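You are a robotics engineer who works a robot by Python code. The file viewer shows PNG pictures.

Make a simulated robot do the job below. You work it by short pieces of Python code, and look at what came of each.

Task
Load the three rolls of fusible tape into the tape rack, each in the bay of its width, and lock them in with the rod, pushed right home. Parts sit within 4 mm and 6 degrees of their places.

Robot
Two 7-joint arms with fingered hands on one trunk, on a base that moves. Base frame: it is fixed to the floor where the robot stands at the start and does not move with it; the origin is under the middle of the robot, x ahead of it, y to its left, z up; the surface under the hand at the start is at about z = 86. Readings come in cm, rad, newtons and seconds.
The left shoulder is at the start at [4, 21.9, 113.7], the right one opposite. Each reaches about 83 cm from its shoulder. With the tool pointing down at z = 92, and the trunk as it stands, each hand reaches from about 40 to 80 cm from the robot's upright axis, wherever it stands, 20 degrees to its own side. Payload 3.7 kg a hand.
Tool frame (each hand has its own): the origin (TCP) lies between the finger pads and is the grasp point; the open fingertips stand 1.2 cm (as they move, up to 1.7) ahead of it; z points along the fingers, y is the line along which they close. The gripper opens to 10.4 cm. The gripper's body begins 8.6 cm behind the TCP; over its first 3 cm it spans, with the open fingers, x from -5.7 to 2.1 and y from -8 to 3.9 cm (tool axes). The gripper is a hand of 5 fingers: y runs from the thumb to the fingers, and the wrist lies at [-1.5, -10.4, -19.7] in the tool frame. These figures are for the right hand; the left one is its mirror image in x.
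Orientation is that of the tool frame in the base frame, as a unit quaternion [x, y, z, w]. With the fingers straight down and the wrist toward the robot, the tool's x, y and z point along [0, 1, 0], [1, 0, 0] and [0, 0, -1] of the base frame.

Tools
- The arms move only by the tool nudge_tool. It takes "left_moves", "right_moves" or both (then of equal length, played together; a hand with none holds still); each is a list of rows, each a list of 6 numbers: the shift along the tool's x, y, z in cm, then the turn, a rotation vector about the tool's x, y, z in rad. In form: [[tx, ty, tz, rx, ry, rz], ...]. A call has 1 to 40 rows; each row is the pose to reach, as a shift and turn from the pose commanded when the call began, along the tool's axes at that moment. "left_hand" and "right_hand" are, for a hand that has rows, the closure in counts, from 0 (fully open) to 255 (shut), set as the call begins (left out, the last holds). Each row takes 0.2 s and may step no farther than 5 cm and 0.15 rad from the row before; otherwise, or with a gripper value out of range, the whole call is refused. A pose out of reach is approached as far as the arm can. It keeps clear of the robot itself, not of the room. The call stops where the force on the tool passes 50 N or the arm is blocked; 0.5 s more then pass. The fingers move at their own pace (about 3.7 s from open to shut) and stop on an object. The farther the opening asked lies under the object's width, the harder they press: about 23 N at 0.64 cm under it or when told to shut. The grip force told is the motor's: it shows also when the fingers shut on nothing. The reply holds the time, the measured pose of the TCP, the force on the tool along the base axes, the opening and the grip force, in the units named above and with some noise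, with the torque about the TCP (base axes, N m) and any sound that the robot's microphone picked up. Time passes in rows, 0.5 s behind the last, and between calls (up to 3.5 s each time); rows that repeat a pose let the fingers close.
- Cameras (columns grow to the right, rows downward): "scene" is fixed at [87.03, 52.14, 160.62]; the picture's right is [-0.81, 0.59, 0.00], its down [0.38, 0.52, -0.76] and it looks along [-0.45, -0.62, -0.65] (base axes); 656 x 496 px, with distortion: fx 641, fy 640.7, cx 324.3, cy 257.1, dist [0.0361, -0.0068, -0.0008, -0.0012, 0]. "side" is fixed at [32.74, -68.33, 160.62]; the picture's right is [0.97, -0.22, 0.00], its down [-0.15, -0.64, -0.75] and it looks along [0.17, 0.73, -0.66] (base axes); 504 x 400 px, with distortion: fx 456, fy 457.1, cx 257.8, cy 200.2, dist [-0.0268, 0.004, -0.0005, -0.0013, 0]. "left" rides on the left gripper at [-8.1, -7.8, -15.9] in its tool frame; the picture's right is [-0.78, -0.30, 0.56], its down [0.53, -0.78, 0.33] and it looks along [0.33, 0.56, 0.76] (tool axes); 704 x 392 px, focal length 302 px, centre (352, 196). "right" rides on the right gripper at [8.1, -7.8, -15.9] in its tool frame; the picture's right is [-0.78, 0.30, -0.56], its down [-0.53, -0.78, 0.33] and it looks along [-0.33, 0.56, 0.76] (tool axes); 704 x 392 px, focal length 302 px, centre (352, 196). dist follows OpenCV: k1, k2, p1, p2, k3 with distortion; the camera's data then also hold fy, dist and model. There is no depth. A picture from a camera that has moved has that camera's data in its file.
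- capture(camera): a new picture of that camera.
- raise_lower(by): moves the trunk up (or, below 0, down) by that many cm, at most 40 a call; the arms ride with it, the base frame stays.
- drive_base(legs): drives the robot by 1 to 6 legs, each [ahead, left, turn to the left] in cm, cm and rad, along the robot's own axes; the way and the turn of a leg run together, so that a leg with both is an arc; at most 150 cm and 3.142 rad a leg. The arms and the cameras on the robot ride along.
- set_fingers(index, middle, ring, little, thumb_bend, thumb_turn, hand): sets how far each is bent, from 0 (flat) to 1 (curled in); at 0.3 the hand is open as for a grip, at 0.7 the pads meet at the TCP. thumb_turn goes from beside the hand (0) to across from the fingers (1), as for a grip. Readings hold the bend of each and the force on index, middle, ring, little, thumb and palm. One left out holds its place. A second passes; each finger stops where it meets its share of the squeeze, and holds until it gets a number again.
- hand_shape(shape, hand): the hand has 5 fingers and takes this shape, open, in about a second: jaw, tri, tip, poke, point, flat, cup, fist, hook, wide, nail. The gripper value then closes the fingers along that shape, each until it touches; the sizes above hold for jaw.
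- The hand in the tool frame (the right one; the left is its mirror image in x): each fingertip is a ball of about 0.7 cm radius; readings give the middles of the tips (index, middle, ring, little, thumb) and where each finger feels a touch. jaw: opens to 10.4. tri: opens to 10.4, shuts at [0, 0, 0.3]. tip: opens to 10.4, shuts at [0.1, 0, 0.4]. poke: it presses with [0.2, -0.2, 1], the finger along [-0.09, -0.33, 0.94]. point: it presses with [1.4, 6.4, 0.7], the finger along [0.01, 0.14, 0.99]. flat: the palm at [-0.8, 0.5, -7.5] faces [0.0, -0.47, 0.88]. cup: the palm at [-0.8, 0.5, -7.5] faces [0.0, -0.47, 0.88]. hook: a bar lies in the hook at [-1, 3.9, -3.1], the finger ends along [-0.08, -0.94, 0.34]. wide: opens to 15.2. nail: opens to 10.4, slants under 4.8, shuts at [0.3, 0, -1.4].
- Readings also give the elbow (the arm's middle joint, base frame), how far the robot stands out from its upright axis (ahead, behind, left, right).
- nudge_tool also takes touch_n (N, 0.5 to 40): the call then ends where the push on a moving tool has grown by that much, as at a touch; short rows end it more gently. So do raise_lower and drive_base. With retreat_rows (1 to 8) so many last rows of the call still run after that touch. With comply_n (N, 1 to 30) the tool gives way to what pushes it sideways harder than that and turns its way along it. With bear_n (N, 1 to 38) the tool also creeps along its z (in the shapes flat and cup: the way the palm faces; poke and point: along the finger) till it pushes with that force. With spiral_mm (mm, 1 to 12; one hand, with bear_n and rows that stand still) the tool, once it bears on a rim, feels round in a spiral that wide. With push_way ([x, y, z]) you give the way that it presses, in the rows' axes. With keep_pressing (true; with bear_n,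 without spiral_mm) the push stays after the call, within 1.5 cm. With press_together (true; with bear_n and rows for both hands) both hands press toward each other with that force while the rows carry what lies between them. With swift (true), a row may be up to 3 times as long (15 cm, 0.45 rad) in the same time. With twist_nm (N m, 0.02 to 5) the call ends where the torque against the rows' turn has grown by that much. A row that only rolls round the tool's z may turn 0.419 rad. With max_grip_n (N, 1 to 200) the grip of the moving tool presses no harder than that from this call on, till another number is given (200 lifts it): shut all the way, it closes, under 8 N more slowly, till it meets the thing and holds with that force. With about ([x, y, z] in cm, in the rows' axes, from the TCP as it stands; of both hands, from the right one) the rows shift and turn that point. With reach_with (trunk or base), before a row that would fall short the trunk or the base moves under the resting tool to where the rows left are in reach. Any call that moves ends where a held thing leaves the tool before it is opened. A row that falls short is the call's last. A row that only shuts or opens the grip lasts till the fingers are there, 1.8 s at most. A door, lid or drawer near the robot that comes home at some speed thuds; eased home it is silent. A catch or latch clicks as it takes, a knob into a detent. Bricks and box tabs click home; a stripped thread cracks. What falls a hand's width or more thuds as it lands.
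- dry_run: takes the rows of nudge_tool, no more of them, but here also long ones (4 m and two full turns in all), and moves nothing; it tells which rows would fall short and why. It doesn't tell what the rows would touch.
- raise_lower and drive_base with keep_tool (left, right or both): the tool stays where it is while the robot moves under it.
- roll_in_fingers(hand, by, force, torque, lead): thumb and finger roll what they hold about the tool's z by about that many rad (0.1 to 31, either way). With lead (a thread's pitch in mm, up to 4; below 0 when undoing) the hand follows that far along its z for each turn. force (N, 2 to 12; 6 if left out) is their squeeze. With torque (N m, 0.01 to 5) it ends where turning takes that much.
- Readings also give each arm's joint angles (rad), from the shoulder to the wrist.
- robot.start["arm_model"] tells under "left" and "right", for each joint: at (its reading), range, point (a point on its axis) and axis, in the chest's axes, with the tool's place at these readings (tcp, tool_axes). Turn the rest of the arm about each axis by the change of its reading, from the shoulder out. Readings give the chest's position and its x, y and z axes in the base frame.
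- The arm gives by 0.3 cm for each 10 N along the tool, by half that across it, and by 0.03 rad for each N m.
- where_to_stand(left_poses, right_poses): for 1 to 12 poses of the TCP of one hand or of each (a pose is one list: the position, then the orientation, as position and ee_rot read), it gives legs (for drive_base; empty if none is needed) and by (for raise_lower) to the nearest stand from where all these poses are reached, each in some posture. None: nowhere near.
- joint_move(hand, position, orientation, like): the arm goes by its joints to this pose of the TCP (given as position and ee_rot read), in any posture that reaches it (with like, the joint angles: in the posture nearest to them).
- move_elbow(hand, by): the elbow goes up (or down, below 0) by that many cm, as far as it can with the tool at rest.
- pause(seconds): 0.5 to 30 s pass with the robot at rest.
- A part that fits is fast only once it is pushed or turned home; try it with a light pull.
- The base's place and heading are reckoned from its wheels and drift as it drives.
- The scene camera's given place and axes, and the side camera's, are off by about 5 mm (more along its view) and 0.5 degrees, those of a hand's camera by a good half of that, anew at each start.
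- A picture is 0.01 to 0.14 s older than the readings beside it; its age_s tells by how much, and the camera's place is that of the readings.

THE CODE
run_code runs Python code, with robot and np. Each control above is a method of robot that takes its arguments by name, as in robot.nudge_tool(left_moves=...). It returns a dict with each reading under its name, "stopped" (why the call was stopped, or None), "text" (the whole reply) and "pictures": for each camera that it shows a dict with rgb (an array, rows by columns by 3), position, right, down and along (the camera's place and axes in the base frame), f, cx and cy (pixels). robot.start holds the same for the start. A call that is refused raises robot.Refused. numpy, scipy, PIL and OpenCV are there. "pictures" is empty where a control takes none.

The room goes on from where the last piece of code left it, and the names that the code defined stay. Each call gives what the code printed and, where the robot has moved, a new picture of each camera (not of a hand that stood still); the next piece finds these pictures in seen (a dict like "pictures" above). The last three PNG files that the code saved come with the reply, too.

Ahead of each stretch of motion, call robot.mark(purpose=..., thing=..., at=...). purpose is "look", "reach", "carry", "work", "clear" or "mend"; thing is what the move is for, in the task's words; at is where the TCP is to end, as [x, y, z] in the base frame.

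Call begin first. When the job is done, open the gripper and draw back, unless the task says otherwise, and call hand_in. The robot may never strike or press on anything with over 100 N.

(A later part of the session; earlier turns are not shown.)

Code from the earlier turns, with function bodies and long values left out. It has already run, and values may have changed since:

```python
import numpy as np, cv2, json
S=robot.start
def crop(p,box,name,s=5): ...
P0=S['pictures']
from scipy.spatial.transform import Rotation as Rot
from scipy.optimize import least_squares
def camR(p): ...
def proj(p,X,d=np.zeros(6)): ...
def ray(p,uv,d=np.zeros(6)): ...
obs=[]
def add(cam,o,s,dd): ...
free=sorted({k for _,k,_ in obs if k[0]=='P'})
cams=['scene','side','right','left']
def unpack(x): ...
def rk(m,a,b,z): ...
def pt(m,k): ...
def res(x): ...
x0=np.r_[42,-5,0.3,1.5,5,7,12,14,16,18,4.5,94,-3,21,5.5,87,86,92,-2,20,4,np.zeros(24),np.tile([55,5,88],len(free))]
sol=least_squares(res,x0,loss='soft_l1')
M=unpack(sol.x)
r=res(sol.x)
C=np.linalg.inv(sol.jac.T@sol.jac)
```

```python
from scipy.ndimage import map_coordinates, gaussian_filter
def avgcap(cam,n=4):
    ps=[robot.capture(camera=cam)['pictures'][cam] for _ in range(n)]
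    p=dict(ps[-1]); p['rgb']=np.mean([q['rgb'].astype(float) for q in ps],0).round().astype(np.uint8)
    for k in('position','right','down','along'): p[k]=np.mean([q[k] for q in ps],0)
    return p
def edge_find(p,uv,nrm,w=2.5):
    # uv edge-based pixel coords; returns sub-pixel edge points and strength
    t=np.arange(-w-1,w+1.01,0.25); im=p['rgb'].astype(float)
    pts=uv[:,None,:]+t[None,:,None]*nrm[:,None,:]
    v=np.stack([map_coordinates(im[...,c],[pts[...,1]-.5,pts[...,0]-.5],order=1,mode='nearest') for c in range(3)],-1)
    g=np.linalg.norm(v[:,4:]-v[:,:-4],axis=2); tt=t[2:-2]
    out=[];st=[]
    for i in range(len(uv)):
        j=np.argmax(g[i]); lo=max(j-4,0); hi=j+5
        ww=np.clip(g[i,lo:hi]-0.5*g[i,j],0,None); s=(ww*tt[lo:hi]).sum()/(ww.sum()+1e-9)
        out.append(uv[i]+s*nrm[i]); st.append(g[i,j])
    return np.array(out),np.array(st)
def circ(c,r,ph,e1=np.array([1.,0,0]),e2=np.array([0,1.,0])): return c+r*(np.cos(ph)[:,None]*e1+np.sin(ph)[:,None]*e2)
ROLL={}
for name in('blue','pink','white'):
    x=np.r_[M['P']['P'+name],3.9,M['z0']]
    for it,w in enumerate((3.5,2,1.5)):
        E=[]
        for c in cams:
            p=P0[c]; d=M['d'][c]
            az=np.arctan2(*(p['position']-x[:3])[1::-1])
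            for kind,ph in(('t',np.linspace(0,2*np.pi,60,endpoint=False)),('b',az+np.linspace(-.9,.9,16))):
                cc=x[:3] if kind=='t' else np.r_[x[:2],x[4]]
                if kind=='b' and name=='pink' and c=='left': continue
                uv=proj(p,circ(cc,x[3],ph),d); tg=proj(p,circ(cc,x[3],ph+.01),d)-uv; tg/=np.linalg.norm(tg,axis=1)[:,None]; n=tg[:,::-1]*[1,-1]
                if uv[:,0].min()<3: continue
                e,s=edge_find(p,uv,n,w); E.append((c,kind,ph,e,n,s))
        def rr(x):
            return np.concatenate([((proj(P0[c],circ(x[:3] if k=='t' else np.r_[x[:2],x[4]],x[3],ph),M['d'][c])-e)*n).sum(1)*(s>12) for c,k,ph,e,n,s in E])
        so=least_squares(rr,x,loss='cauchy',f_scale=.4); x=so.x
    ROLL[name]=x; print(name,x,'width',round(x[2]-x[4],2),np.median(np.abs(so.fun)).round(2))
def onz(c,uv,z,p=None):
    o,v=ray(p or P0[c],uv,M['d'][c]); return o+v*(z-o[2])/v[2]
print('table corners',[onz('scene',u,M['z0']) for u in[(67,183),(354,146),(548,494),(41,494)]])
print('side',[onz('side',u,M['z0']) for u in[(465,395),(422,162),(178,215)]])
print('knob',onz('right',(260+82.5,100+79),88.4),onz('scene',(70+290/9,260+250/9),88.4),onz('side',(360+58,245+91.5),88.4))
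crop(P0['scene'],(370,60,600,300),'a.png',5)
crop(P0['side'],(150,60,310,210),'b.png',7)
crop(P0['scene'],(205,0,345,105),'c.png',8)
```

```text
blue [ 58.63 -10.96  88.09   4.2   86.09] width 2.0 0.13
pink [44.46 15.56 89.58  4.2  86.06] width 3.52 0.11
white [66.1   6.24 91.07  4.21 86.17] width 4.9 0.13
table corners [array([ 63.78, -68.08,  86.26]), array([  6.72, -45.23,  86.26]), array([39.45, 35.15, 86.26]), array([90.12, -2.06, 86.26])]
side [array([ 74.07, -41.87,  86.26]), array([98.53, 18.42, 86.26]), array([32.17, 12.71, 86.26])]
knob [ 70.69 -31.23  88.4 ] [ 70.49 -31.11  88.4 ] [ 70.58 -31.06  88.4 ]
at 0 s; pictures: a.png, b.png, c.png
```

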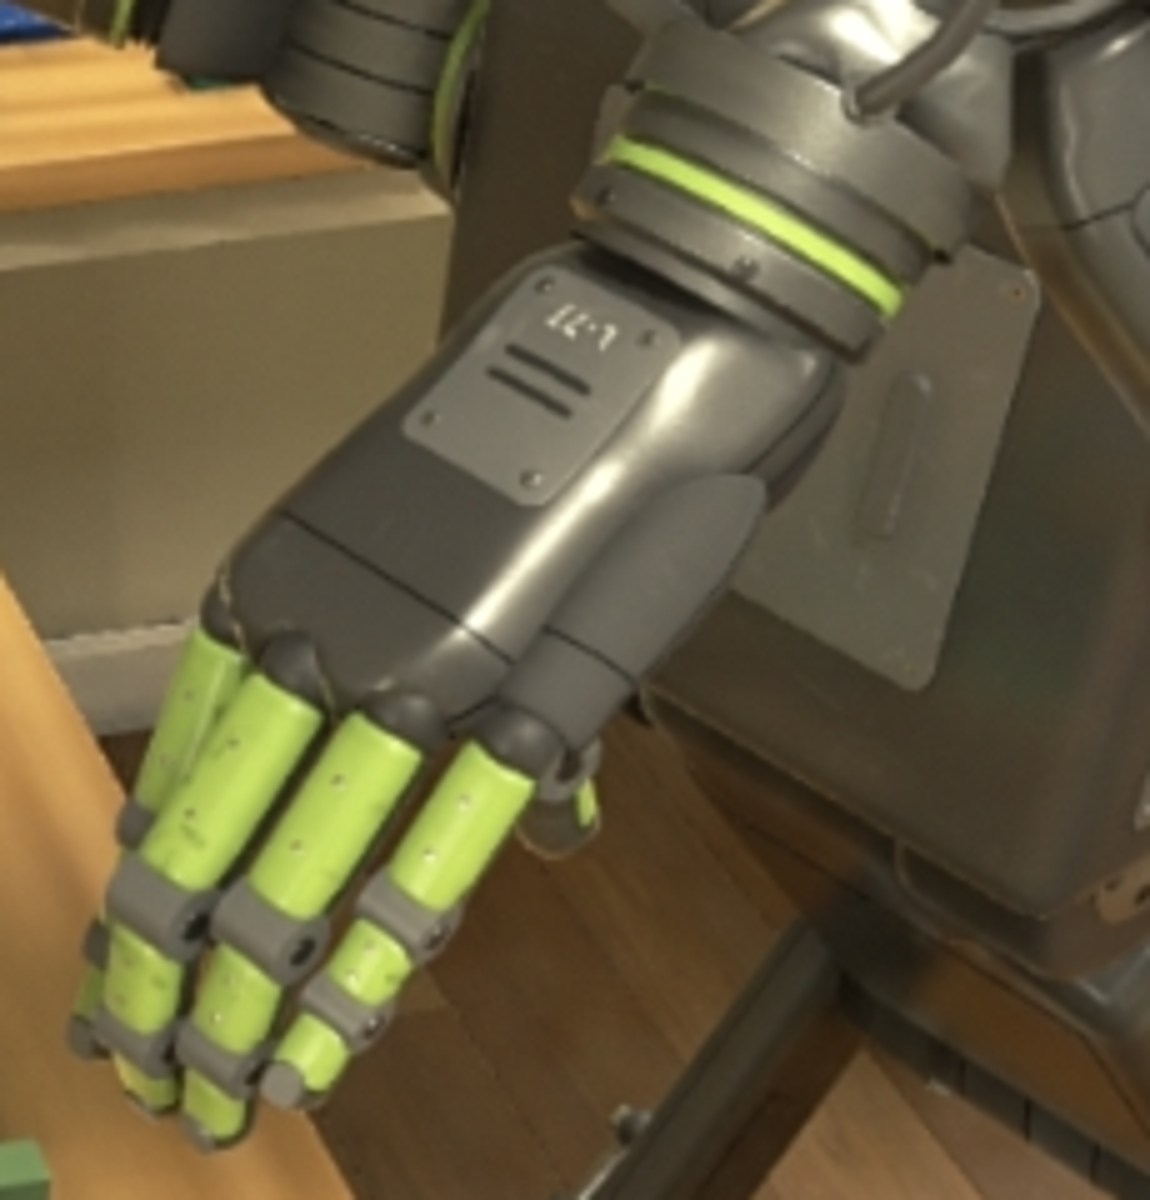

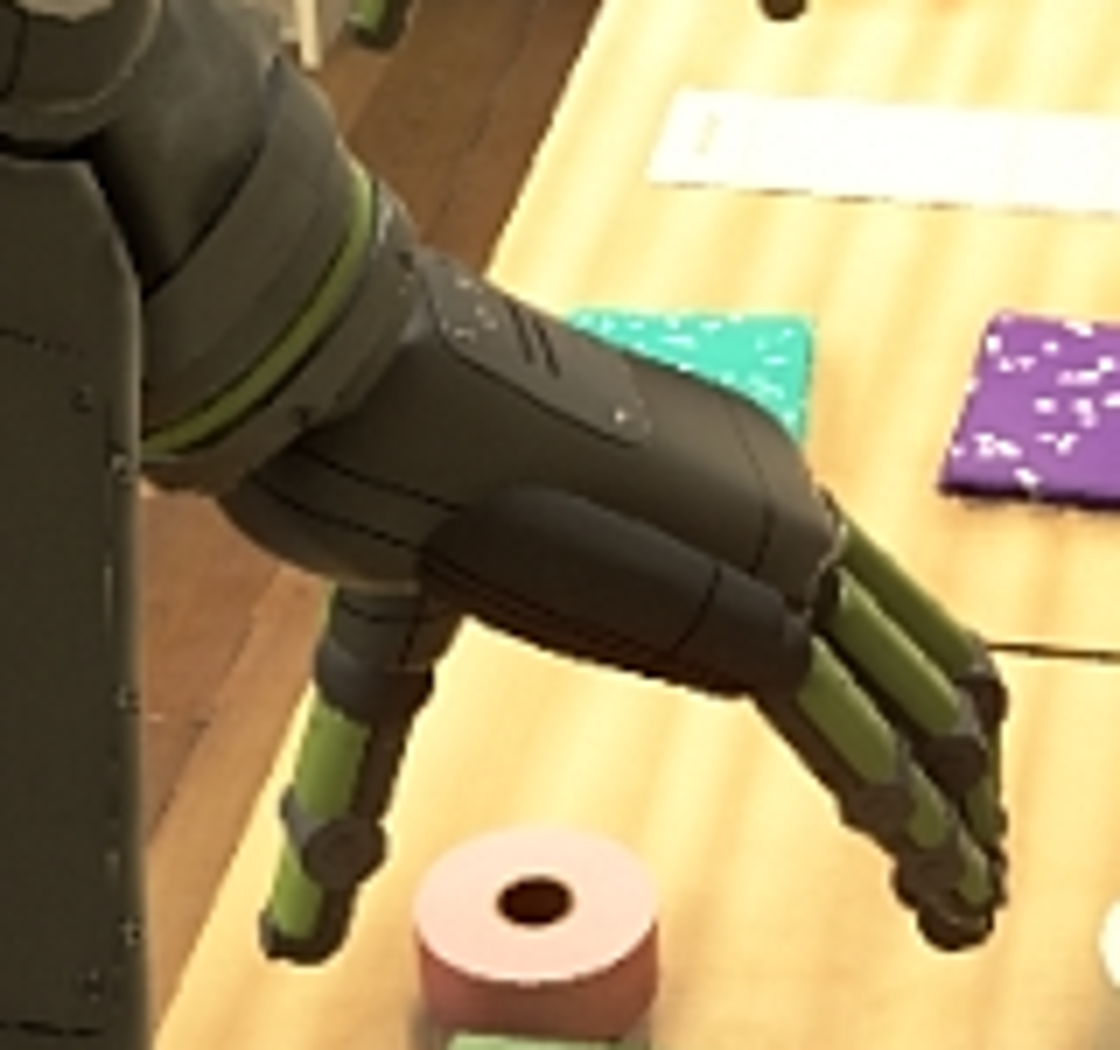

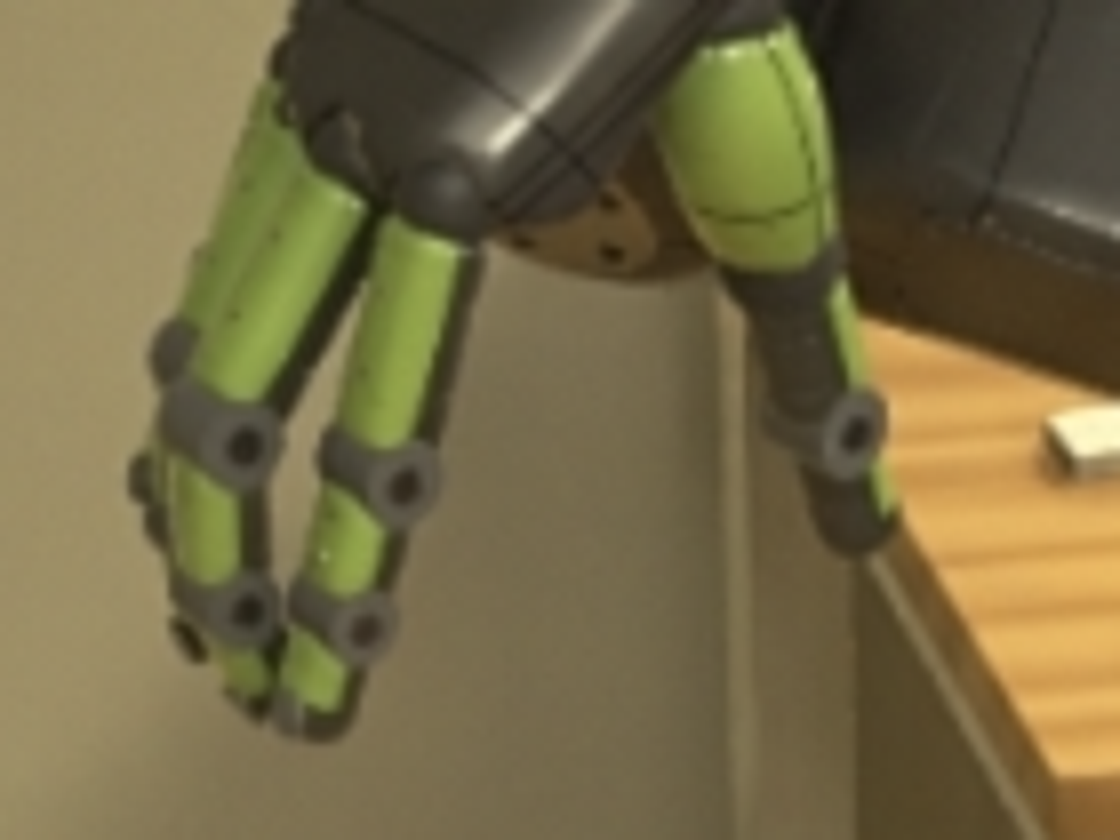

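```python
yaw=M['yaw']; A=np.array([np.sin(yaw),np.cos(yaw),0]); B=np.array([A[1],-A[0],0]); Z=np.array([0,0,1.])
BAY={'pink':(M['a'][1]+M['a'][2])/2,'white':(M['a'][3]+M['a'][4])/2,'blue':(M['a'][5]+M['a'][6])/2}
def frame(y,z):
    z=z/np.linalg.norm(z); y=y-z*(y@z); y=y/np.linalg.norm(y); return np.array([np.cross(y,z),y,z]).T
def tilted(psi,t):
    # y horizontal at heading psi (deg); z leans from straight down by t (deg) toward the left of y
    y=np.array([np.cos(np.radians(psi)),np.sin(np.radians(psi)),0]); l=np.cross(Z,y)
    return frame(y,-Z*np.cos(np.radians(t))+l*np.sin(np.radians(t)))
AM=S['arm_model']
def fk(h,q,chest=np.array([0.1,-0.03,113.67]),CA=np.eye(3)):
    m=AM[h]; R=np.eye(3); t=np.zeros(3); pts=[]
    for i in range(7):
        p=np.array(m['point'][i]); ax=np.array(m['axis'][i]); ax=ax/np.linalg.norm(ax)
        pts.append(R@p+t)
        Ri=Rot.from_rotvec(ax*(q[i]-m['at'][i])).as_matrix()
        t=R@(p-Ri@p)+t; R=R@Ri
    return CA@(R@np.array(m['tcp'])+t)+chest, CA@R@np.array(m['tool_axes']).T, np.array(pts)@CA.T+chest
def ik(h,p,R,q0,chest=np.array([0.1,-0.03,113.67]),w=0.3):
    rg=np.array(AM[h]['range']); q0=np.clip(q0,rg[:,0]+.03,rg[:,1]-.03)
    def f(q):
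        pp,RR,_=fk(h,q,chest); return np.r_[pp-p,30*Rot.from_matrix(RR@R.T).as_rotvec(),w*(q-q0)]
    s=least_squares(f,q0,bounds=(rg[:,0]+.02,rg[:,1]-.02)); return s.x,np.linalg.norm(s.fun[:6])
def pose7(p,R): return [float(v) for v in np.r_[p,Rot.from_matrix(R).as_quat()]]
psiB=-np.degrees(yaw)
for h in('right','left'):
    for name in BAY:
        for t in(45,-45):
            p=rk(M,BAY[name],0,92.6); R=tilted(psiB,t)
            q,e=ik(h,p,R,np.array(S[h+'_joint angles']))
            w=robot.where_to_stand(**{h+'_poses':[pose7(p,R),pose7(p+7*Z,R)]})
            print(h,name,t,q,round(e,2),fk(h,q)[2][[3,5]].ravel(),w['text'][:150])
```

```text
right pink 45 [ 0.68  1.02 -1.02  2.49 -2.8   1.17 -1.1 ] 1.8 [ 16.11 -48.05 100.41  25.47 -20.62 105.  ] legs: [[-7.5, 0.0, 0.0]]
by: 0.0
right pink -45 [ 1.85  0.01 -2.04  1.8  -1.68  1.99 -1.35] 0.01 [ 34.64 -20.31 121.57  33.95   5.49 107.61] legs: []
by: 0.0
right white 45 [ 1.15  0.82 -1.49  2.44 -2.84  1.33 -0.81] 0.37 [ 24.98 -43.82 104.49  26.17 -14.53 105.85] legs: []
by: 0.0
right white -45 [ 1.82 -0.17 -2.03  1.53 -1.67  1.99 -1.46] 0.01 [ 34.15 -14.93 120.45  36.31  11.38 107.61] legs: []
by: 0.0
right blue 45 [ 1.24  0.62 -1.57  2.31 -2.84  1.38 -0.72] 0.06 [ 29.47 -38.64 105.01  28.05  -9.32 105.55] legs: []
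by: 0.0
right blue -45 [ 1.77 -0.33 -2.03  1.24 -1.69  1.99 -1.6 ] 0.01 [ 32.91 -10.01 118.82  38.38  16.56 107.61] legs: [[7.5, 0.0, 0.0]]
by: 0.0
left pink 45 [ 1.62 -0.36 -1.8   1.59  0.89 -1.99  1.22] 0.01 [ 32.82   8.78 114.66  24.38 -18.44 107.62] legs: []
by: 0.0
left pink -45 [ 0.79  0.4  -1.    2.05  0.83 -1.07  1.2 ] 0.01 [ 25.96  32.85  93.66  34.75   7.47 105.5 ] legs: []
by: 0.0
left white 45 [ 1.61 -0.16 -1.8   1.77  0.83 -1.99  1.2 ] 0.01 [ 34.85  14.81 114.46  26.74 -12.55 107.62] legs: []
by: 0.0
left white -45 [ 0.78  0.57 -0.91  2.04  1.02 -1.    1.04] 0.01 [ 24.26  37.6   95.06  37.11  13.35 105.5 ] legs: []
by: 0.0
left blue 45 [ 1.57  0.02 -1.77  1.89  0.73 -1.99  1.13] 0.01 [ 35.63  20.61 113.26  28.81  -7.37 107.62] legs: []
by: 0.0
left blue -45 [ 0.77  0.69 -0.85  2.    1.21 -0.95  0.87] 0.01 [ 22.56  41.    96.51  39.18  18.53 105.5 ] legs: []
by: 0.0
at 0 s; pictures: scene, side
```

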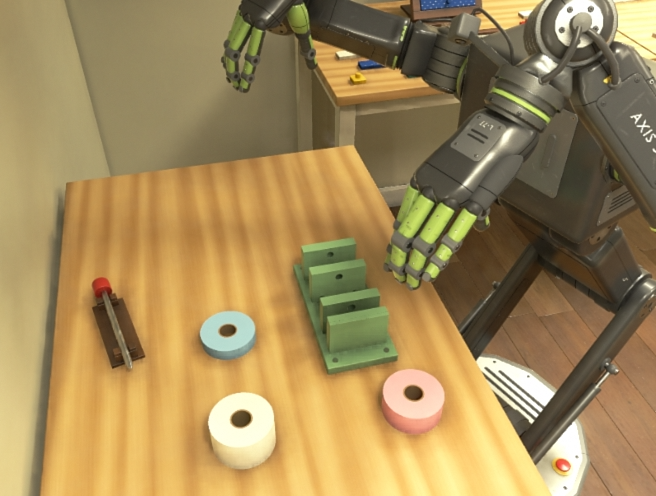

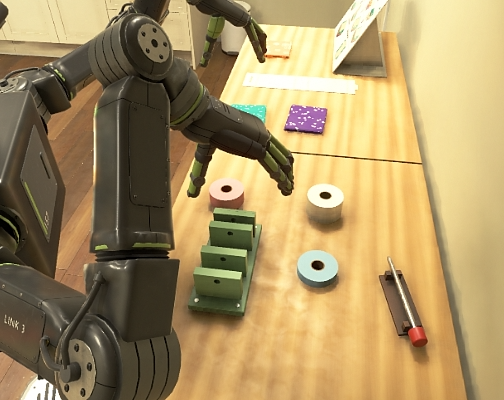

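```python
def tool(r,h): return np.array(r[h+'_position'],float),Rot.from_quat(r[h+'_ee_rot']).as_matrix()
def tri_rays(rs):
    Am=sum(np.eye(3)-np.outer(v,v) for o,v in rs); b=sum((np.eye(3)-np.outer(v,v))@o for o,v in rs)
    X=np.linalg.solve(Am,b); return X,max(np.linalg.norm(np.cross(X-o,v)) for o,v in rs)
def tray(h,cam,uv):
    o,v=ray(P0[cam],uv,M['d'][cam]); p,R=tool(S,h); o=R.T@(o-p); v=R.T@v
    if h=='left': o=o*[-1,1,1]; v=v*[-1,1,1]
    return o,v
a_=lambda X,Y:tray('left','scene',(370+X/5,60+Y/5)); b_=lambda X,Y:tray('right','side',(150+X/7,60+Y/7)); c_=lambda X,Y:tray('right','scene',(205+X/8,Y/8)); d_=lambda X,Y:tray('right','right',(X,Y))
J={'lM':[a_(525,735),b_(785,655)],'lP':[a_(405,912),b_(880,795)],'lD':[a_(348,1005),b_(925,870)],'rM':[a_(402,715),b_(818,590)],'rP':[a_(265,925),b_(950,745)],
'mP':[a_(160,900),c_(222,435)],'mD':[a_(138,1040),c_(228,603)],'iM':[a_(238,620),c_(440,210)],'iP':[c_(380,475),d_(390,168)],'iD':[c_(345,622),d_(371,174)],'iT':[c_(318,705),d_(363,178.5)],
'tI':[b_(335,840),c_(828,430),d_(333,335)],'tT':[b_(303,925),c_(850,520),d_(313,351)],'tM':[b_(372,680),c_(775,265),d_(376,310)]}
for k,v in J.items(): print(k,*tri_rays(v))
crop(P0['right'],(285,200,475,380),'a.png',6)
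crop(P0['right'],(345,125,465,225),'b.png',9)
```

```text
lM [-4.83  1.99 -8.16] 0.05898882714110965
lP [-4.41  3.76 -4.71] 0.15332130933786195
lD [-4.25  4.66 -2.8 ] 0.21511533436424468
rM [-2.95  3.03 -7.98] 0.024433717243451506
rP [-2.76  5.53 -4.21] 0.1180446860523443
mP [-0.86  6.35 -4.12] 0.02694656754382046
mD [-0.98  6.57 -1.07] 0.1498681792455677
iM [ 1.18  3.04 -7.79] 0.035064939899405345
iP [ 0.93  4.38 -3.6 ] 0.01329576781978331
iD [ 0.82  5.22 -1.17] 0.009731243136301313
iT [0.58 5.73 0.31] 0.009248454026863622
tI [ 0.1  -5.38 -1.71] 0.04182024286577697
tT [-0.08 -6.11  0.16] 0.09737014445156295
tM [ 0.27 -4.31 -5.  ] 0.06852001226161229
at 0 s; pictures: a.png, b.png
```

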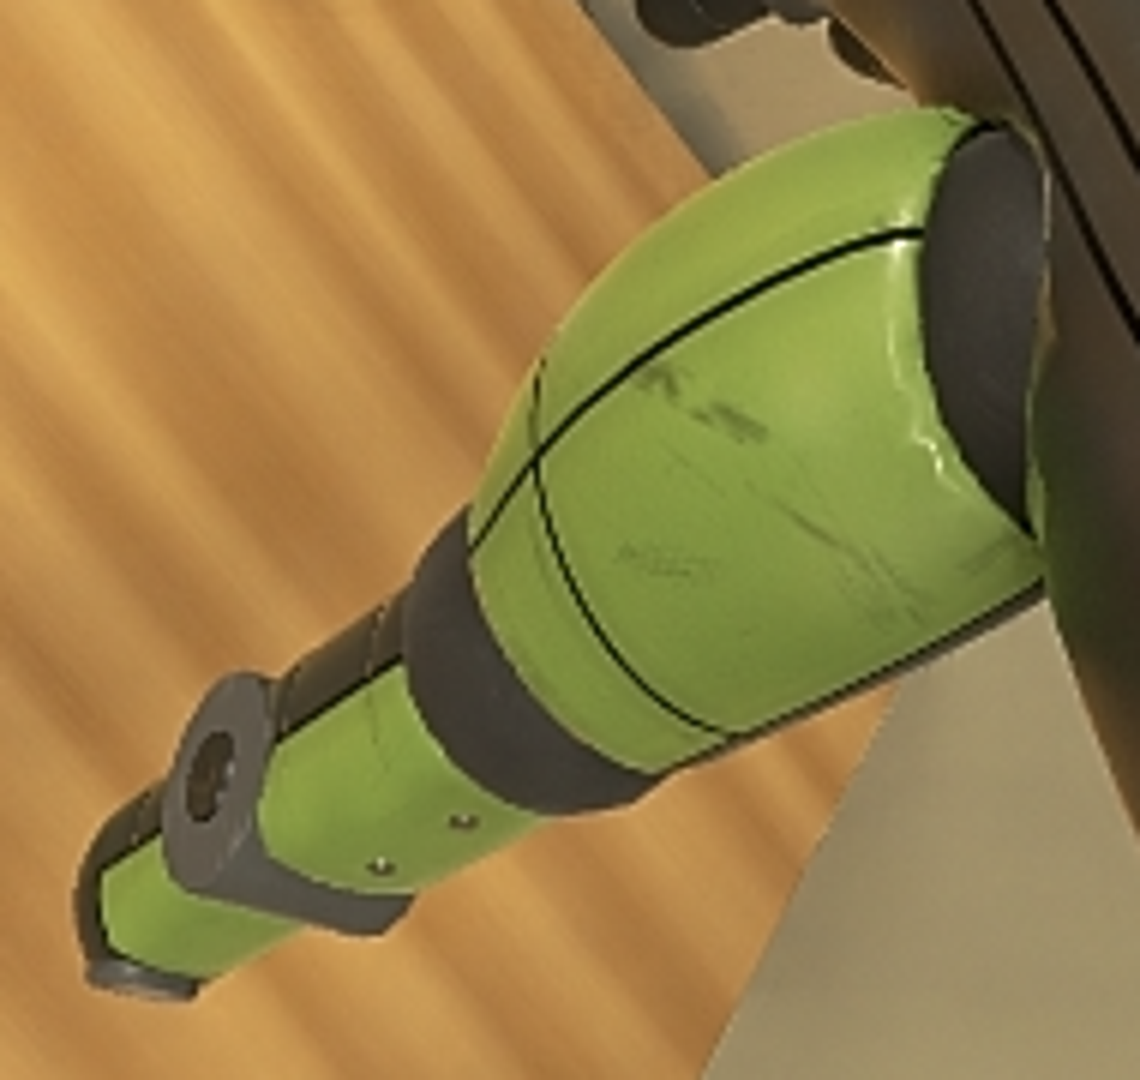

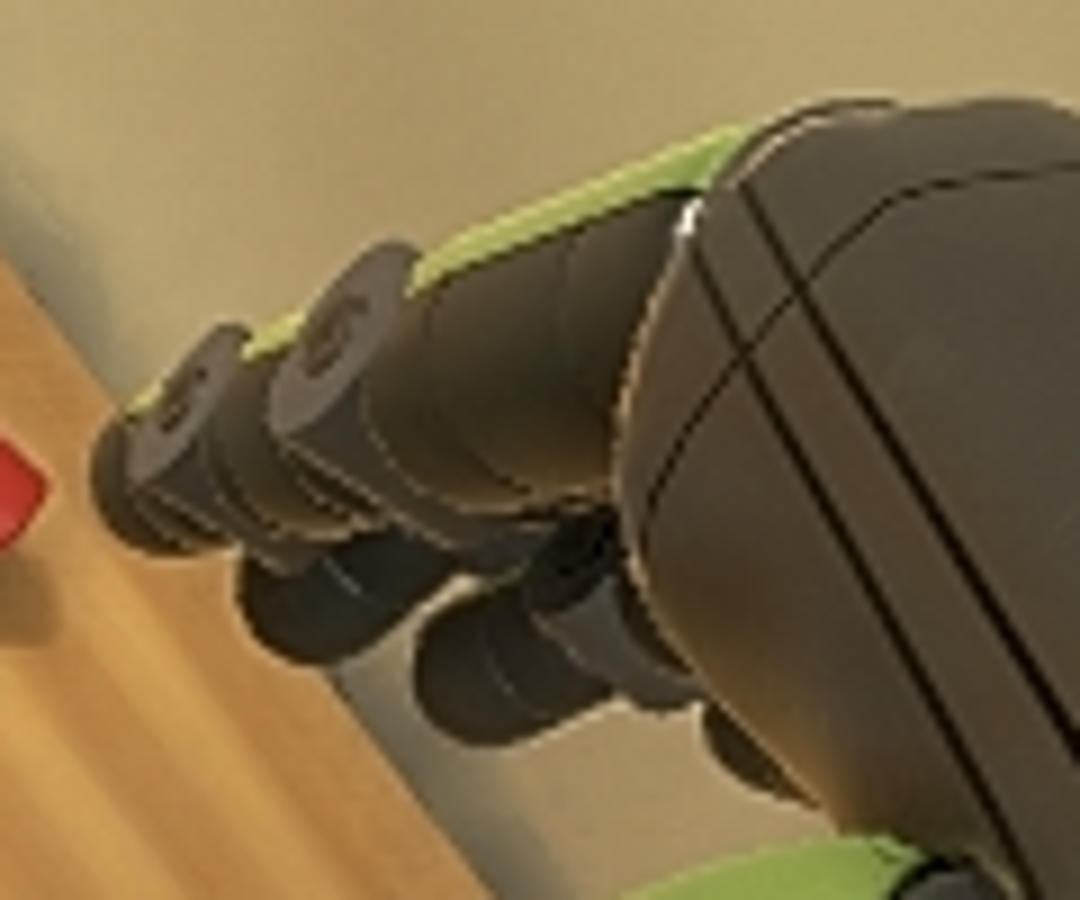

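```python
crop(P0['scene'],(410,0,600,130),'a.png',6)
crop(P0['side'],(130,0,290,140),'b.png',7)
qL=np.array(S['left_joint angles'])
def rc(X):
    X=np.atleast_2d(X); d=X[:,:2]-M['o']; return np.c_[d@A[:2],d@B[:2],X[:,2]]
for name,th in(('pink',50),('white',50),('blue',38)):
    for psi in(0,-20,-40,-60,-80,-100,-120,-140,-160):
        p=np.r_[ROLL[name][:2],87.8]; R=tilted(psi,th)
        q,e=ik('left',p,R,qL)
        print(name,psi,q,round(e,2),'elbow',fk('left',q)[2][3],'cam(a,b,z)',rc(p+R@[-8.1,-7.8,-15.9])[0],'wr',rc(p+R@[1.5,-10.4,-19.7])[0])
```

```text
pink 0 [ 1.6   0.25 -2.02  1.92  0.83 -1.99  1.38] 0.01 elbow [ 35.06  28.04 113.93] cam(a,b,z) [10.76 -5.21 91.82] wr [ 12.82  -8.84 101.61]
pink -20 [ 1.38  0.46 -1.83  2.14  0.37 -1.96  0.98] 0.01 elbow [ 32.51  34.39 107.85] cam(a,b,z) [ 12.18 -11.68  91.82] wr [ 15.35 -14.38 101.61]
pink -40 [ 1.32  0.68 -1.81  2.31  0.15 -1.67  0.71] 0.01 elbow [ 28.91  40.26 106.9 ] cam(a,b,z) [ 15.72 -17.27  91.82] wr [ 19.63 -18.72 101.61]
pink -60 [ 1.17  0.94 -1.67  2.38  0.07 -1.22  0.38] 0.01 elbow [ 22.65  46.26 105.71] cam(a,b,z) [ 20.96 -21.31  91.82] wr [ 25.13 -21.34 101.61]
pink -80 [ 1.09  1.14 -1.54  2.34  0.25 -0.7   0.01] 0.01 elbow [ 17.28  49.9  106.88] cam(a,b,z) [ 27.27 -23.31  91.82] wr [ 31.19 -21.91 101.61]
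pink -100 [ 1.67  1.17 -2.15  2.19  0.65 -0.16 -0.4 ] 0.03 elbow [ 17.7   50.52 113.99] cam(a,b,z) [ 33.88 -23.04  91.82] wr [ 37.09 -20.38 101.61]
pink -120 [ 0.27  0.73 -0.22  1.98  1.58 -1.24 -1.9 ] 0.02 elbow [12.31 42.63 91.16] cam(a,b,z) [ 40.   -20.53  91.82] wr [ 42.11 -16.93 101.61]
pink -140 [ 0.44  0.59 -0.19  1.72  1.69 -1.64 -2.2 ] 0.02 elbow [16.93 39.18 90.46] cam(a,b,z) [ 44.89 -16.07  91.82] wr [ 45.64 -11.97 101.61]
pink -160 [ 0.64  0.53 -0.32  1.45  1.77 -1.92 -2.45] 0.02 elbow [21.94 37.4  92.66] cam(a,b,z) [ 47.96 -10.2   91.82] wr [ 47.26  -6.09 101.61]
white 0 [ 1.36 -0.36 -1.7   0.32  0.51 -1.4   0.6 ] 0.08 elbow [ 32.24   8.96 107.53] cam(a,b,z) [10.14 18.34 91.82] wr [ 12.21  14.72 101.61]
white -20 [ 1.4   0.   -1.72  1.02  0.45 -1.38  0.61] 0.01 elbow [ 35.11  20.03 108.12] cam(a,b,z) [11.56 11.88 91.82] wr [ 14.74   9.18 101.61]
white -40 [ 1.38  0.22 -1.69  1.32  0.36 -1.16  0.46] 0.01 elbow [ 34.65  27.01 107.63] cam(a,b,z) [15.1   6.29 91.82] wr [ 19.01   4.83 101.61]
white -60 [ 1.33  0.4  -1.61  1.45  0.38 -0.85  0.17] 0.01 elbow [ 32.95  32.54 106.53] cam(a,b,z) [20.34  2.24 91.82] wr [ 24.51   2.22 101.61]
white -80 [ 1.34  0.52 -1.61  1.43  0.74 -0.47 -0.33] 0.01 elbow [ 31.62  35.97 107.19] cam(a,b,z) [26.65  0.24 91.82] wr [ 30.58   1.64 101.61]
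white -100 [ 0.98  0.44 -0.92  1.26  1.4  -0.77 -1.62] 0.02 elbow [28.98 34.04 98.47] cam(a,b,z) [33.26  0.51 91.82] wr [ 36.47   3.17 101.61]
white -120 [ 1.    0.27 -0.62  0.92  1.56 -1.2  -2.22] 0.03 elbow [30.73 29.36 98.44] cam(a,b,z) [39.38  3.03 91.82] wr [ 41.49   6.62 101.61]
white -140 [ 1.31  0.07 -0.57  0.16  1.6  -1.54 -2.82] 0.98 elbow [ 34.97  23.05 107.22] cam(a,b,z) [44.27  7.49 91.82] wr [ 45.03  11.59 101.61]
white -160 [ 1.33  0.07 -0.62  0.17  1.57 -1.74 -2.98] 5.75 elbow [ 35.08  22.83 107.74] cam(a,b,z) [47.34 13.35 91.82] wr [ 46.65  17.46 101.61]
blue 0 [ 1.36 -0.38 -1.57  0.76  0.52 -1.64  0.9 ] 4.08 elbow [ 31.96   8.24 107.82] cam(a,b,z) [-7.47 17.34 95.34] wr [ -3.58  12.99 104.25]
blue -20 [ 1.4  -0.38 -1.68  0.79  0.59 -1.44  0.73] 0.02 elbow [ 32.17   8.34 108.61] cam(a,b,z) [-5.97 11.29 95.34] wr [ -0.82   8.53 104.25]
blue -40 [ 1.39 -0.16 -1.66  1.14  0.54 -1.29  0.59] 0.01 elbow [ 34.4   14.97 108.2 ] cam(a,b,z) [-2.48  6.12 95.34] wr [  3.29   5.28 104.25]
blue -60 [ 1.36  0.02 -1.61  1.33  0.55 -1.05  0.32] 0.01 elbow [ 34.95  20.41 107.2 ] cam(a,b,z) [ 2.56  2.45 95.34] wr [  8.27   3.64 104.25]
blue -80 [ 1.33  0.14 -1.54  1.38  0.75 -0.79 -0.13] 0.01 elbow [ 34.64  24.42 106.15] cam(a,b,z) [ 8.55  0.72 95.34] wr [ 13.51   3.79 104.25]
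blue -100 [ 1.19  0.18 -1.3   1.3   1.17 -0.76 -0.93] 0.02 elbow [ 33.45  25.67 102.7 ] cam(a,b,z) [14.77  1.15 95.34] wr [ 18.38   5.73 104.25]
blue -120 [ 1.08  0.07 -0.96  1.07  1.42 -1.06 -1.65] 0.02 elbow [32.46 22.62 99.84] cam(a,b,z) [20.47  3.68 95.34] wr [ 22.3    9.22 104.25]
blue -140 [ 1.17 -0.09 -0.78  0.64  1.52 -1.38 -2.2 ] 0.04 elbow [ 33.46  17.56 102.94] cam(a,b,z) [24.96  8.01 95.34] wr [ 24.78  13.84 104.25]
blue -160 [ 1.36 -0.26 -0.7   0.14  1.51 -1.61 -2.68] 2.63 elbow [ 33.89  12.61 108.92] cam(a,b,z) [27.7  13.61 95.34] wr [ 25.54  19.03 104.25]
at 0 s; pictures: a.png, b.png
```

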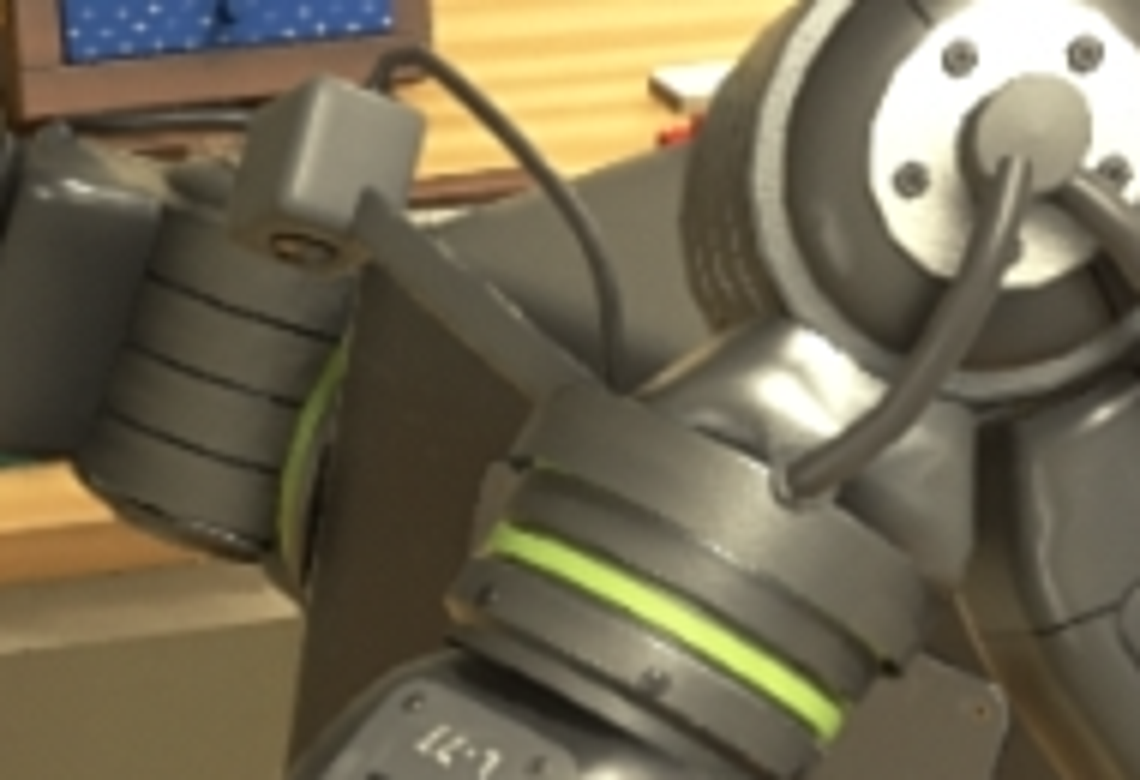

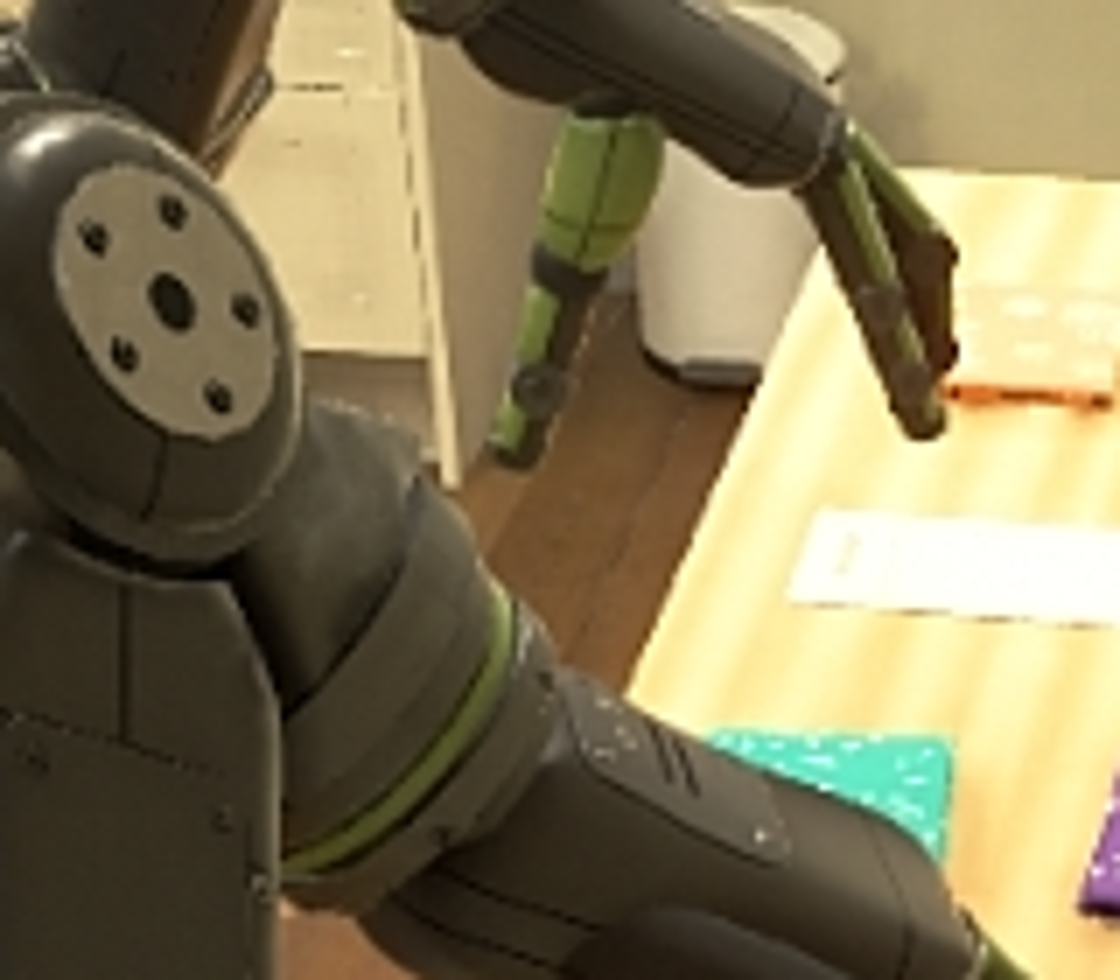

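```python
FING={'i':(np.array([[1.2,2.9,-8.0],[.93,4.38,-3.6],[.78,5.25,-1.15],[.56,5.85,.3]]),[.95,.88,.78,.7]),
'm':(np.array([[-.85,3.3,-8.1],[-.9,6.35,-4.1],[-1,6.55,-1.0],[-1.1,5.9,.4]]),[.95,.9,.8,.7]),
'r':(np.array([[-2.95,2.8,-8.2],[-2.8,5.55,-4.2],[-2.8,6.2,-1.4],[-2.8,5.95,0]]),[.95,.9,.8,.7]),
'l':(np.array([[-4.8,1.8,-8.3],[-4.45,3.8,-4.7],[-4.3,4.8,-2.9],[-4.3,5.7,-1.9]]),[.9,.8,.75,.65]),
't':(np.array([[.3,-2.9,-9.5],[.2,-4.3,-5],[.1,-5.35,-1.8],[0,-5.95,.23]]),[1.6,1.15,.92,.78])}
def fpts(k,ang,n=12):
    Jn,r=FING[k]; Rr=Rot.from_rotvec([ang*(1 if k!='t' else -1),0,0]).as_matrix(); Jn=(Jn-Jn[0])@Rr.T+Jn[0]
    s=np.linspace(0,3,3*n+1); return np.stack([np.interp(s,range(4),Jn[:,i]) for i in range(3)],1),np.interp(s,range(4),r)
def sdf_roll(X,w): # X in (u,y,n), n from 0 (bottom face) to w
    d=np.stack([np.hypot(X[:,0],X[:,1])-4.2,np.abs(X[:,2]-w/2)-w/2],1)
    return np.linalg.norm(np.maximum(d,0),axis=1)+np.minimum(d.max(1),0)
def study(w,th,du,h,verbose=True):
    s,c=np.sin(np.radians(th)),np.cos(np.radians(th))
    T=lambda P:np.c_[P@[c,0,-s]+du,P[:,1],P@[-s,0,-c]+h]
    out=[];allp={}
    for k in 'imt':
        for ang in np.arange(0,.5,.002):
            P,r=fpts(k,ang); X=T(P); d=sdf_roll(X,w)-r
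            if d.min()<0: break
        j=d.argmin(); g=np.array([(sdf_roll(X[j:j+1]+e*1e-3,w)-sdf_roll(X[j:j+1],w))[0]*1e3 for e in np.eye(3)])
        allp[k]=(X,r); cp=X[j]-g*r[j]
        out.append(f"{k}: u{cp[0]:.1f} n{cp[2]:.1f} nrm({g[0]:.2f},{g[2]:.2f}) low{(X[:,2]-r).min():.2f}")
    for k in 'rl':
        P,r=fpts(k,-.55); allp[k]=(T(P),r)
    dr={}
    for k,(X,r) in allp.items():
        for up in np.arange(3,-1,-.05):
            d=np.stack([X[:,0]+up-1.35,np.abs(X[:,1])-4.5,np.minimum(np.abs(X[:,2]-(w+.16+.88)),np.abs(X[:,2]+.16+.88))-.88],1)
            d=np.linalg.norm(np.maximum(d,0),axis=1)-r
            if d.min()<0: break
        dr[k]=round(float(up),2)
    print(w,th,du,h,' | '.join(out),dr)
for w,hs in((3.5,(1.5,1.9)),(5,(2,)),(2,(1.3,))):
    for th in((45,50,55) if w>2 else(30,38,45)):
        for du in(-.3,.3,.9):
            for h in hs: study(w,th,du,h+(.25 if w==2 else 0))
```

```text
3.5 45 -0.3 1.5 i: u1.9 n2.8 nrm(0.45,0.00) low0.13 | m: u-1.3 n1.8 nrm(-0.32,0.00) low1.09 | t: u1.6 n3.5 nrm(0.38,0.09) low0.52 {'i': -0.6, 'm': -0.5, 't': 0.45, 'r': -0.95, 'l': -0.95}
3.5 45 -0.3 1.9 i: u1.9 n3.2 nrm(0.45,0.00) low0.53 | m: u-1.3 n2.2 nrm(-0.32,0.00) low1.49 | t: u1.3 n3.5 nrm(0.31,0.12) low0.90 {'i': -0.2, 'm': -0.6, 't': 0.75, 'r': -0.95, 'l': -0.95}
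3.5 45 0.3 1.5 i: u1.6 n1.9 nrm(0.37,0.00) low0.05 | m: u-0.8 n1.8 nrm(-0.19,0.00) low1.11 | t: u1.7 n3.2 nrm(0.42,0.00) low0.45 {'i': -0.95, 'm': -0.95, 't': 0.0, 'r': -0.95, 'l': -0.95}
3.5 45 0.3 1.9 i: u1.6 n2.3 nrm(0.37,0.00) low0.45 | m: u-0.8 n2.2 nrm(-0.19,0.00) low1.51 | t: u1.7 n3.5 nrm(0.41,0.07) low0.85 {'i': -0.8, 'm': -0.95, 't': 0.3, 'r': -0.95, 'l': -0.95}
3.5 45 0.9 1.5 i: u1.7 n1.5 nrm(0.41,0.00) low0.00 | m: u-0.3 n1.8 nrm(-0.07,0.00) low1.12 | t: u1.4 n2.2 nrm(0.34,0.00) low0.39 {'i': -0.95, 'm': -0.95, 't': -0.55, 'r': -0.95, 'l': -0.95}
3.5 45 0.9 1.9 i: u1.7 n1.9 nrm(0.41,0.00) low0.40 | m: u-0.3 n2.2 nrm(-0.07,0.00) low1.52 | t: u1.4 n2.6 nrm(0.34,0.00) low0.79 {'i': -0.95, 'm': -0.95, 't': -0.2, 'r': -0.95, 'l': -0.95}
3.5 50 -0.3 1.5 i: u1.7 n2.3 nrm(0.40,0.00) low0.11 | m: u-1.3 n1.9 nrm(-0.31,0.00) low1.20 | t: u1.7 n3.4 nrm(0.41,0.00) low0.52 {'i': -0.95, 'm': -0.85, 't': 0.25, 'r': -0.95, 'l': -0.95}
3.5 50 -0.3 1.9 i: u1.7 n2.7 nrm(0.40,0.00) low0.51 | m: u-1.3 n2.3 nrm(-0.31,0.00) low1.60 | t: u1.6 n3.5 nrm(0.37,0.11) low0.92 {'i': -0.55, 'm': -0.85, 't': 0.55, 'r': -0.95, 'l': -0.95}
3.5 50 0.3 1.5 i: u1.5 n1.7 nrm(0.35,0.00) low0.05 | m: u-0.8 n1.9 nrm(-0.19,0.00) low1.22 | t: u1.7 n2.8 nrm(0.40,0.00) low0.46 {'i': -0.95, 'm': -0.95, 't': -0.25, 'r': -0.95, 'l': -0.95}
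3.5 50 0.3 1.9 i: u1.5 n2.1 nrm(0.35,0.00) low0.45 | m: u-0.8 n2.3 nrm(-0.19,0.00) low1.62 | t: u1.7 n3.2 nrm(0.40,0.00) low0.86 {'i': -0.95, 'm': -0.95, 't': 0.15, 'r': -0.95, 'l': -0.95}
3.5 50 0.9 1.5 i: u1.6 n1.4 nrm(0.38,0.00) low0.01 | m: u-0.3 n1.9 nrm(-0.06,0.00) low1.23 | t: u1.4 n2.0 nrm(0.33,0.00) low0.42 {'i': -0.95, 'm': -0.95, 't': -0.85, 'r': -0.95, 'l': -0.95}
3.5 50 0.9 1.9 i: u1.6 n1.8 nrm(0.38,0.00) low0.41 | m: u-0.3 n2.3 nrm(-0.06,0.00) low1.63 | t: u1.4 n2.4 nrm(0.33,0.00) low0.82 {'i': -0.95, 'm': -0.95, 't': -0.4, 'r': -0.95, 'l': -0.95}
3.5 55 -0.3 1.5 i: u1.6 n2.0 nrm(0.38,0.00) low0.10 | m: u-1.3 n2.0 nrm(-0.31,0.00) low1.31 | t: u1.7 n3.0 nrm(0.40,0.00) low0.53 {'i': -0.95, 'm': -0.95, 't': -0.05, 'r': -0.95, 'l': -0.95}
3.5 55 -0.3 1.9 i: u1.6 n2.4 nrm(0.38,0.00) low0.50 | m: u-1.3 n2.4 nrm(-0.31,0.00) low1.71 | t: u1.7 n3.4 nrm(0.40,0.00) low0.93 {'i': -0.95, 'm': -0.95, 't': 0.35, 'r': -0.95, 'l': -0.95}
3.5 55 0.3 1.5 i: u1.5 n1.5 nrm(0.35,0.00) low0.05 | m: u-0.7 n2.0 nrm(-0.18,0.00) low1.32 | t: u1.6 n2.5 nrm(0.38,0.00) low0.48 {'i': -0.95, 'm': -0.95, 't': -0.6, 'r': -0.95, 'l': -0.95}
3.5 55 0.3 1.9 i: u1.5 n1.9 nrm(0.35,0.00) low0.45 | m: u-0.7 n2.4 nrm(-0.18,0.00) low1.72 | t: u1.6 n2.9 nrm(0.38,0.00) low0.88 {'i': -0.95, 'm': -0.95, 't': -0.1, 'r': -0.95, 'l': -0.95}
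3.5 55 0.9 1.5 i: u1.5 n1.2 nrm(0.36,0.00) low0.02 | m: u-0.2 n2.0 nrm(-0.05,0.00) low1.33 | t: u1.3 n1.9 nrm(0.31,0.00) low0.45 {'i': -0.95, 'm': -0.95, 't': -0.95, 'r': -0.95, 'l': -0.95}
3.5 55 0.9 1.9 i: u1.5 n1.6 nrm(0.36,0.00) low0.42 | m: u-0.2 n2.4 nrm(-0.05,0.00) low1.73 | t: u1.3 n2.3 nrm(0.31,0.00) low0.85 {'i': -0.95, 'm': -0.95, 't': -0.65, 'r': -0.95, 'l': -0.95}
5 45 -0.3 2 i: u1.9 n3.3 nrm(0.45,0.00) low0.63 | m: u-1.3 n2.3 nrm(-0.32,0.00) low1.59 | t: u2.1 n4.7 nrm(0.49,0.00) low1.04 {'i': -0.95, 'm': -0.5, 't': -0.3, 'r': -0.95, 'l': -0.95}
5 45 0.3 2 i: u1.6 n2.4 nrm(0.37,0.00) low0.55 | m: u-0.8 n2.3 nrm(-0.19,0.00) low1.61 | t: u1.7 n3.7 nrm(0.42,0.00) low0.95 {'i': -0.95, 'm': -0.95, 't': -0.85, 'r': -0.95, 'l': -0.95}
5 45 0.9 2 i: u1.7 n2.0 nrm(0.41,0.00) low0.50 | m: u-0.3 n2.3 nrm(-0.07,0.00) low1.62 | t: u1.4 n2.7 nrm(0.34,0.00) low0.89 {'i': -0.95, 'm': -0.95, 't': -0.95, 'r': -0.95, 'l': -0.95}
5 50 -0.3 2 i: u1.7 n2.8 nrm(0.40,0.00) low0.61 | m: u-1.3 n2.4 nrm(-0.31,0.00) low1.70 | t: u1.9 n4.0 nrm(0.45,0.00) low1.02 {'i': -0.95, 'm': -0.85, 't': -0.75, 'r': -0.95, 'l': -0.95}
5 50 0.3 2 i: u1.5 n2.2 nrm(0.35,0.00) low0.55 | m: u-0.8 n2.4 nrm(-0.19,0.00) low1.72 | t: u1.7 n3.3 nrm(0.40,0.00) low0.96 {'i': -0.95, 'm': -0.95, 't': -0.95, 'r': -0.95, 'l': -0.95}
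5 50 0.9 2 i: u1.6 n1.9 nrm(0.38,0.00) low0.51 | m: u-0.3 n2.4 nrm(-0.06,0.00) low1.73 | t: u1.4 n2.5 nrm(0.33,0.00) low0.92 {'i': -0.95, 'm': -0.95, 't': -0.95, 'r': -0.95, 'l': -0.95}
5 55 -0.3 2 i: u1.6 n2.5 nrm(0.38,0.00) low0.60 | m: u-1.3 n2.5 nrm(-0.31,0.00) low1.81 | t: u1.7 n3.5 nrm(0.40,0.00) low1.03 {'i': -0.95, 'm': -0.95, 't': -0.95, 'r': -0.95, 'l': -0.95}
5 55 0.3 2 i: u1.5 n2.0 nrm(0.35,0.00) low0.55 | m: u-0.7 n2.5 nrm(-0.18,0.00) low1.82 | t: u1.6 n3.0 nrm(0.38,0.00) low0.98 {'i': -0.95, 'm': -0.95, 't': -0.95, 'r': -0.95, 'l': -0.95}
5 55 0.9 2 i: u1.5 n1.7 nrm(0.36,0.00) low0.52 | m: u-0.2 n2.5 nrm(-0.05,0.00) low1.83 | t: u1.3 n2.4 nrm(0.31,0.00) low0.95 {'i': -0.95, 'm': -0.95, 't': -0.95, 'r': -0.95, 'l': -0.95}
2 30 -0.3 1.55 i: u0.9 n2.0 nrm(0.19,0.30) low0.19 | m: u-1.4 n1.5 nrm(-0.33,0.00) low0.80 | t: u0.1 n2.0 nrm(0.03,0.24) low0.41 {'i': 1.1, 'm': 3.0, 't': 1.9, 'r': -0.95, 'l': -0.95}
2 30 0.3 1.55 i: u1.3 n2.0 nrm(0.31,0.26) low0.15 | m: u-0.8 n1.5 nrm(-0.20,0.00) low0.83 | t: u0.6 n2.0 nrm(0.14,0.23) low0.40 {'i': 0.6, 'm': 2.55, 't': 1.35, 'r': -0.95, 'l': -0.95}
2 30 0.9 1.55 i: u1.7 n2.0 nrm(0.41,0.00) low0.08 | m: u-0.3 n1.5 nrm(-0.08,0.00) low0.84 | t: u1.1 n2.0 nrm(0.26,0.20) low0.38 {'i': 0.1, 'm': 1.8, 't': 0.85, 'r': -0.95, 'l': -0.95}
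2 38 -0.3 1.55 i: u1.0 n2.0 nrm(0.24,0.26) low0.17 | m: u-1.4 n1.7 nrm(-0.33,0.00) low0.98 | t: u0.3 n2.0 nrm(0.07,0.32) low0.45 {'i': 0.95, 'm': 3.0, 't': 1.8, 'r': -0.95, 'l': -0.95}
2 38 0.3 1.55 i: u1.4 n2.0 nrm(0.33,0.02) low0.12 | m: u-0.8 n1.7 nrm(-0.20,0.00) low1.01 | t: u0.7 n2.0 nrm(0.16,0.15) low0.44 {'i': 0.5, 'm': 2.75, 't': 1.3, 'r': -0.95, 'l': -0.95}
2 38 0.9 1.55 i: u1.8 n1.8 nrm(0.42,0.00) low0.06 | m: u-0.3 n1.7 nrm(-0.07,0.00) low1.02 | t: u1.2 n2.0 nrm(0.28,0.12) low0.41 {'i': -0.05, 'm': 2.1, 't': 0.8, 'r': -0.95, 'l': -0.95}
2 45 -0.3 1.55 i: u1.2 n2.0 nrm(0.29,0.20) low0.16 | m: u-1.3 n1.8 nrm(-0.32,0.00) low1.14 | t: u0.5 n2.0 nrm(0.11,0.35) low0.49 {'i': 0.8, 'm': 3.0, 't': 1.7, 'r': -0.95, 'l': -0.95}
2 45 0.3 1.55 i: u1.6 n2.0 nrm(0.37,0.00) low0.10 | m: u-0.8 n1.9 nrm(-0.19,0.00) low1.16 | t: u0.8 n2.0 nrm(0.20,0.21) low0.47 {'i': 0.35, 'm': 2.85, 't': 1.2, 'r': -0.95, 'l': -0.95}
2 45 0.9 1.55 i: u1.7 n1.6 nrm(0.41,0.00) low0.05 | m: u-0.3 n1.9 nrm(-0.07,0.00) low1.17 | t: u1.2 n2.0 nrm(0.29,0.05) low0.44 {'i': -0.15, 'm': 2.15, 't': 0.75, 'r': -0.95, 'l': -0.95}
at 0 s; pictures: none, as the robot has not moved
```

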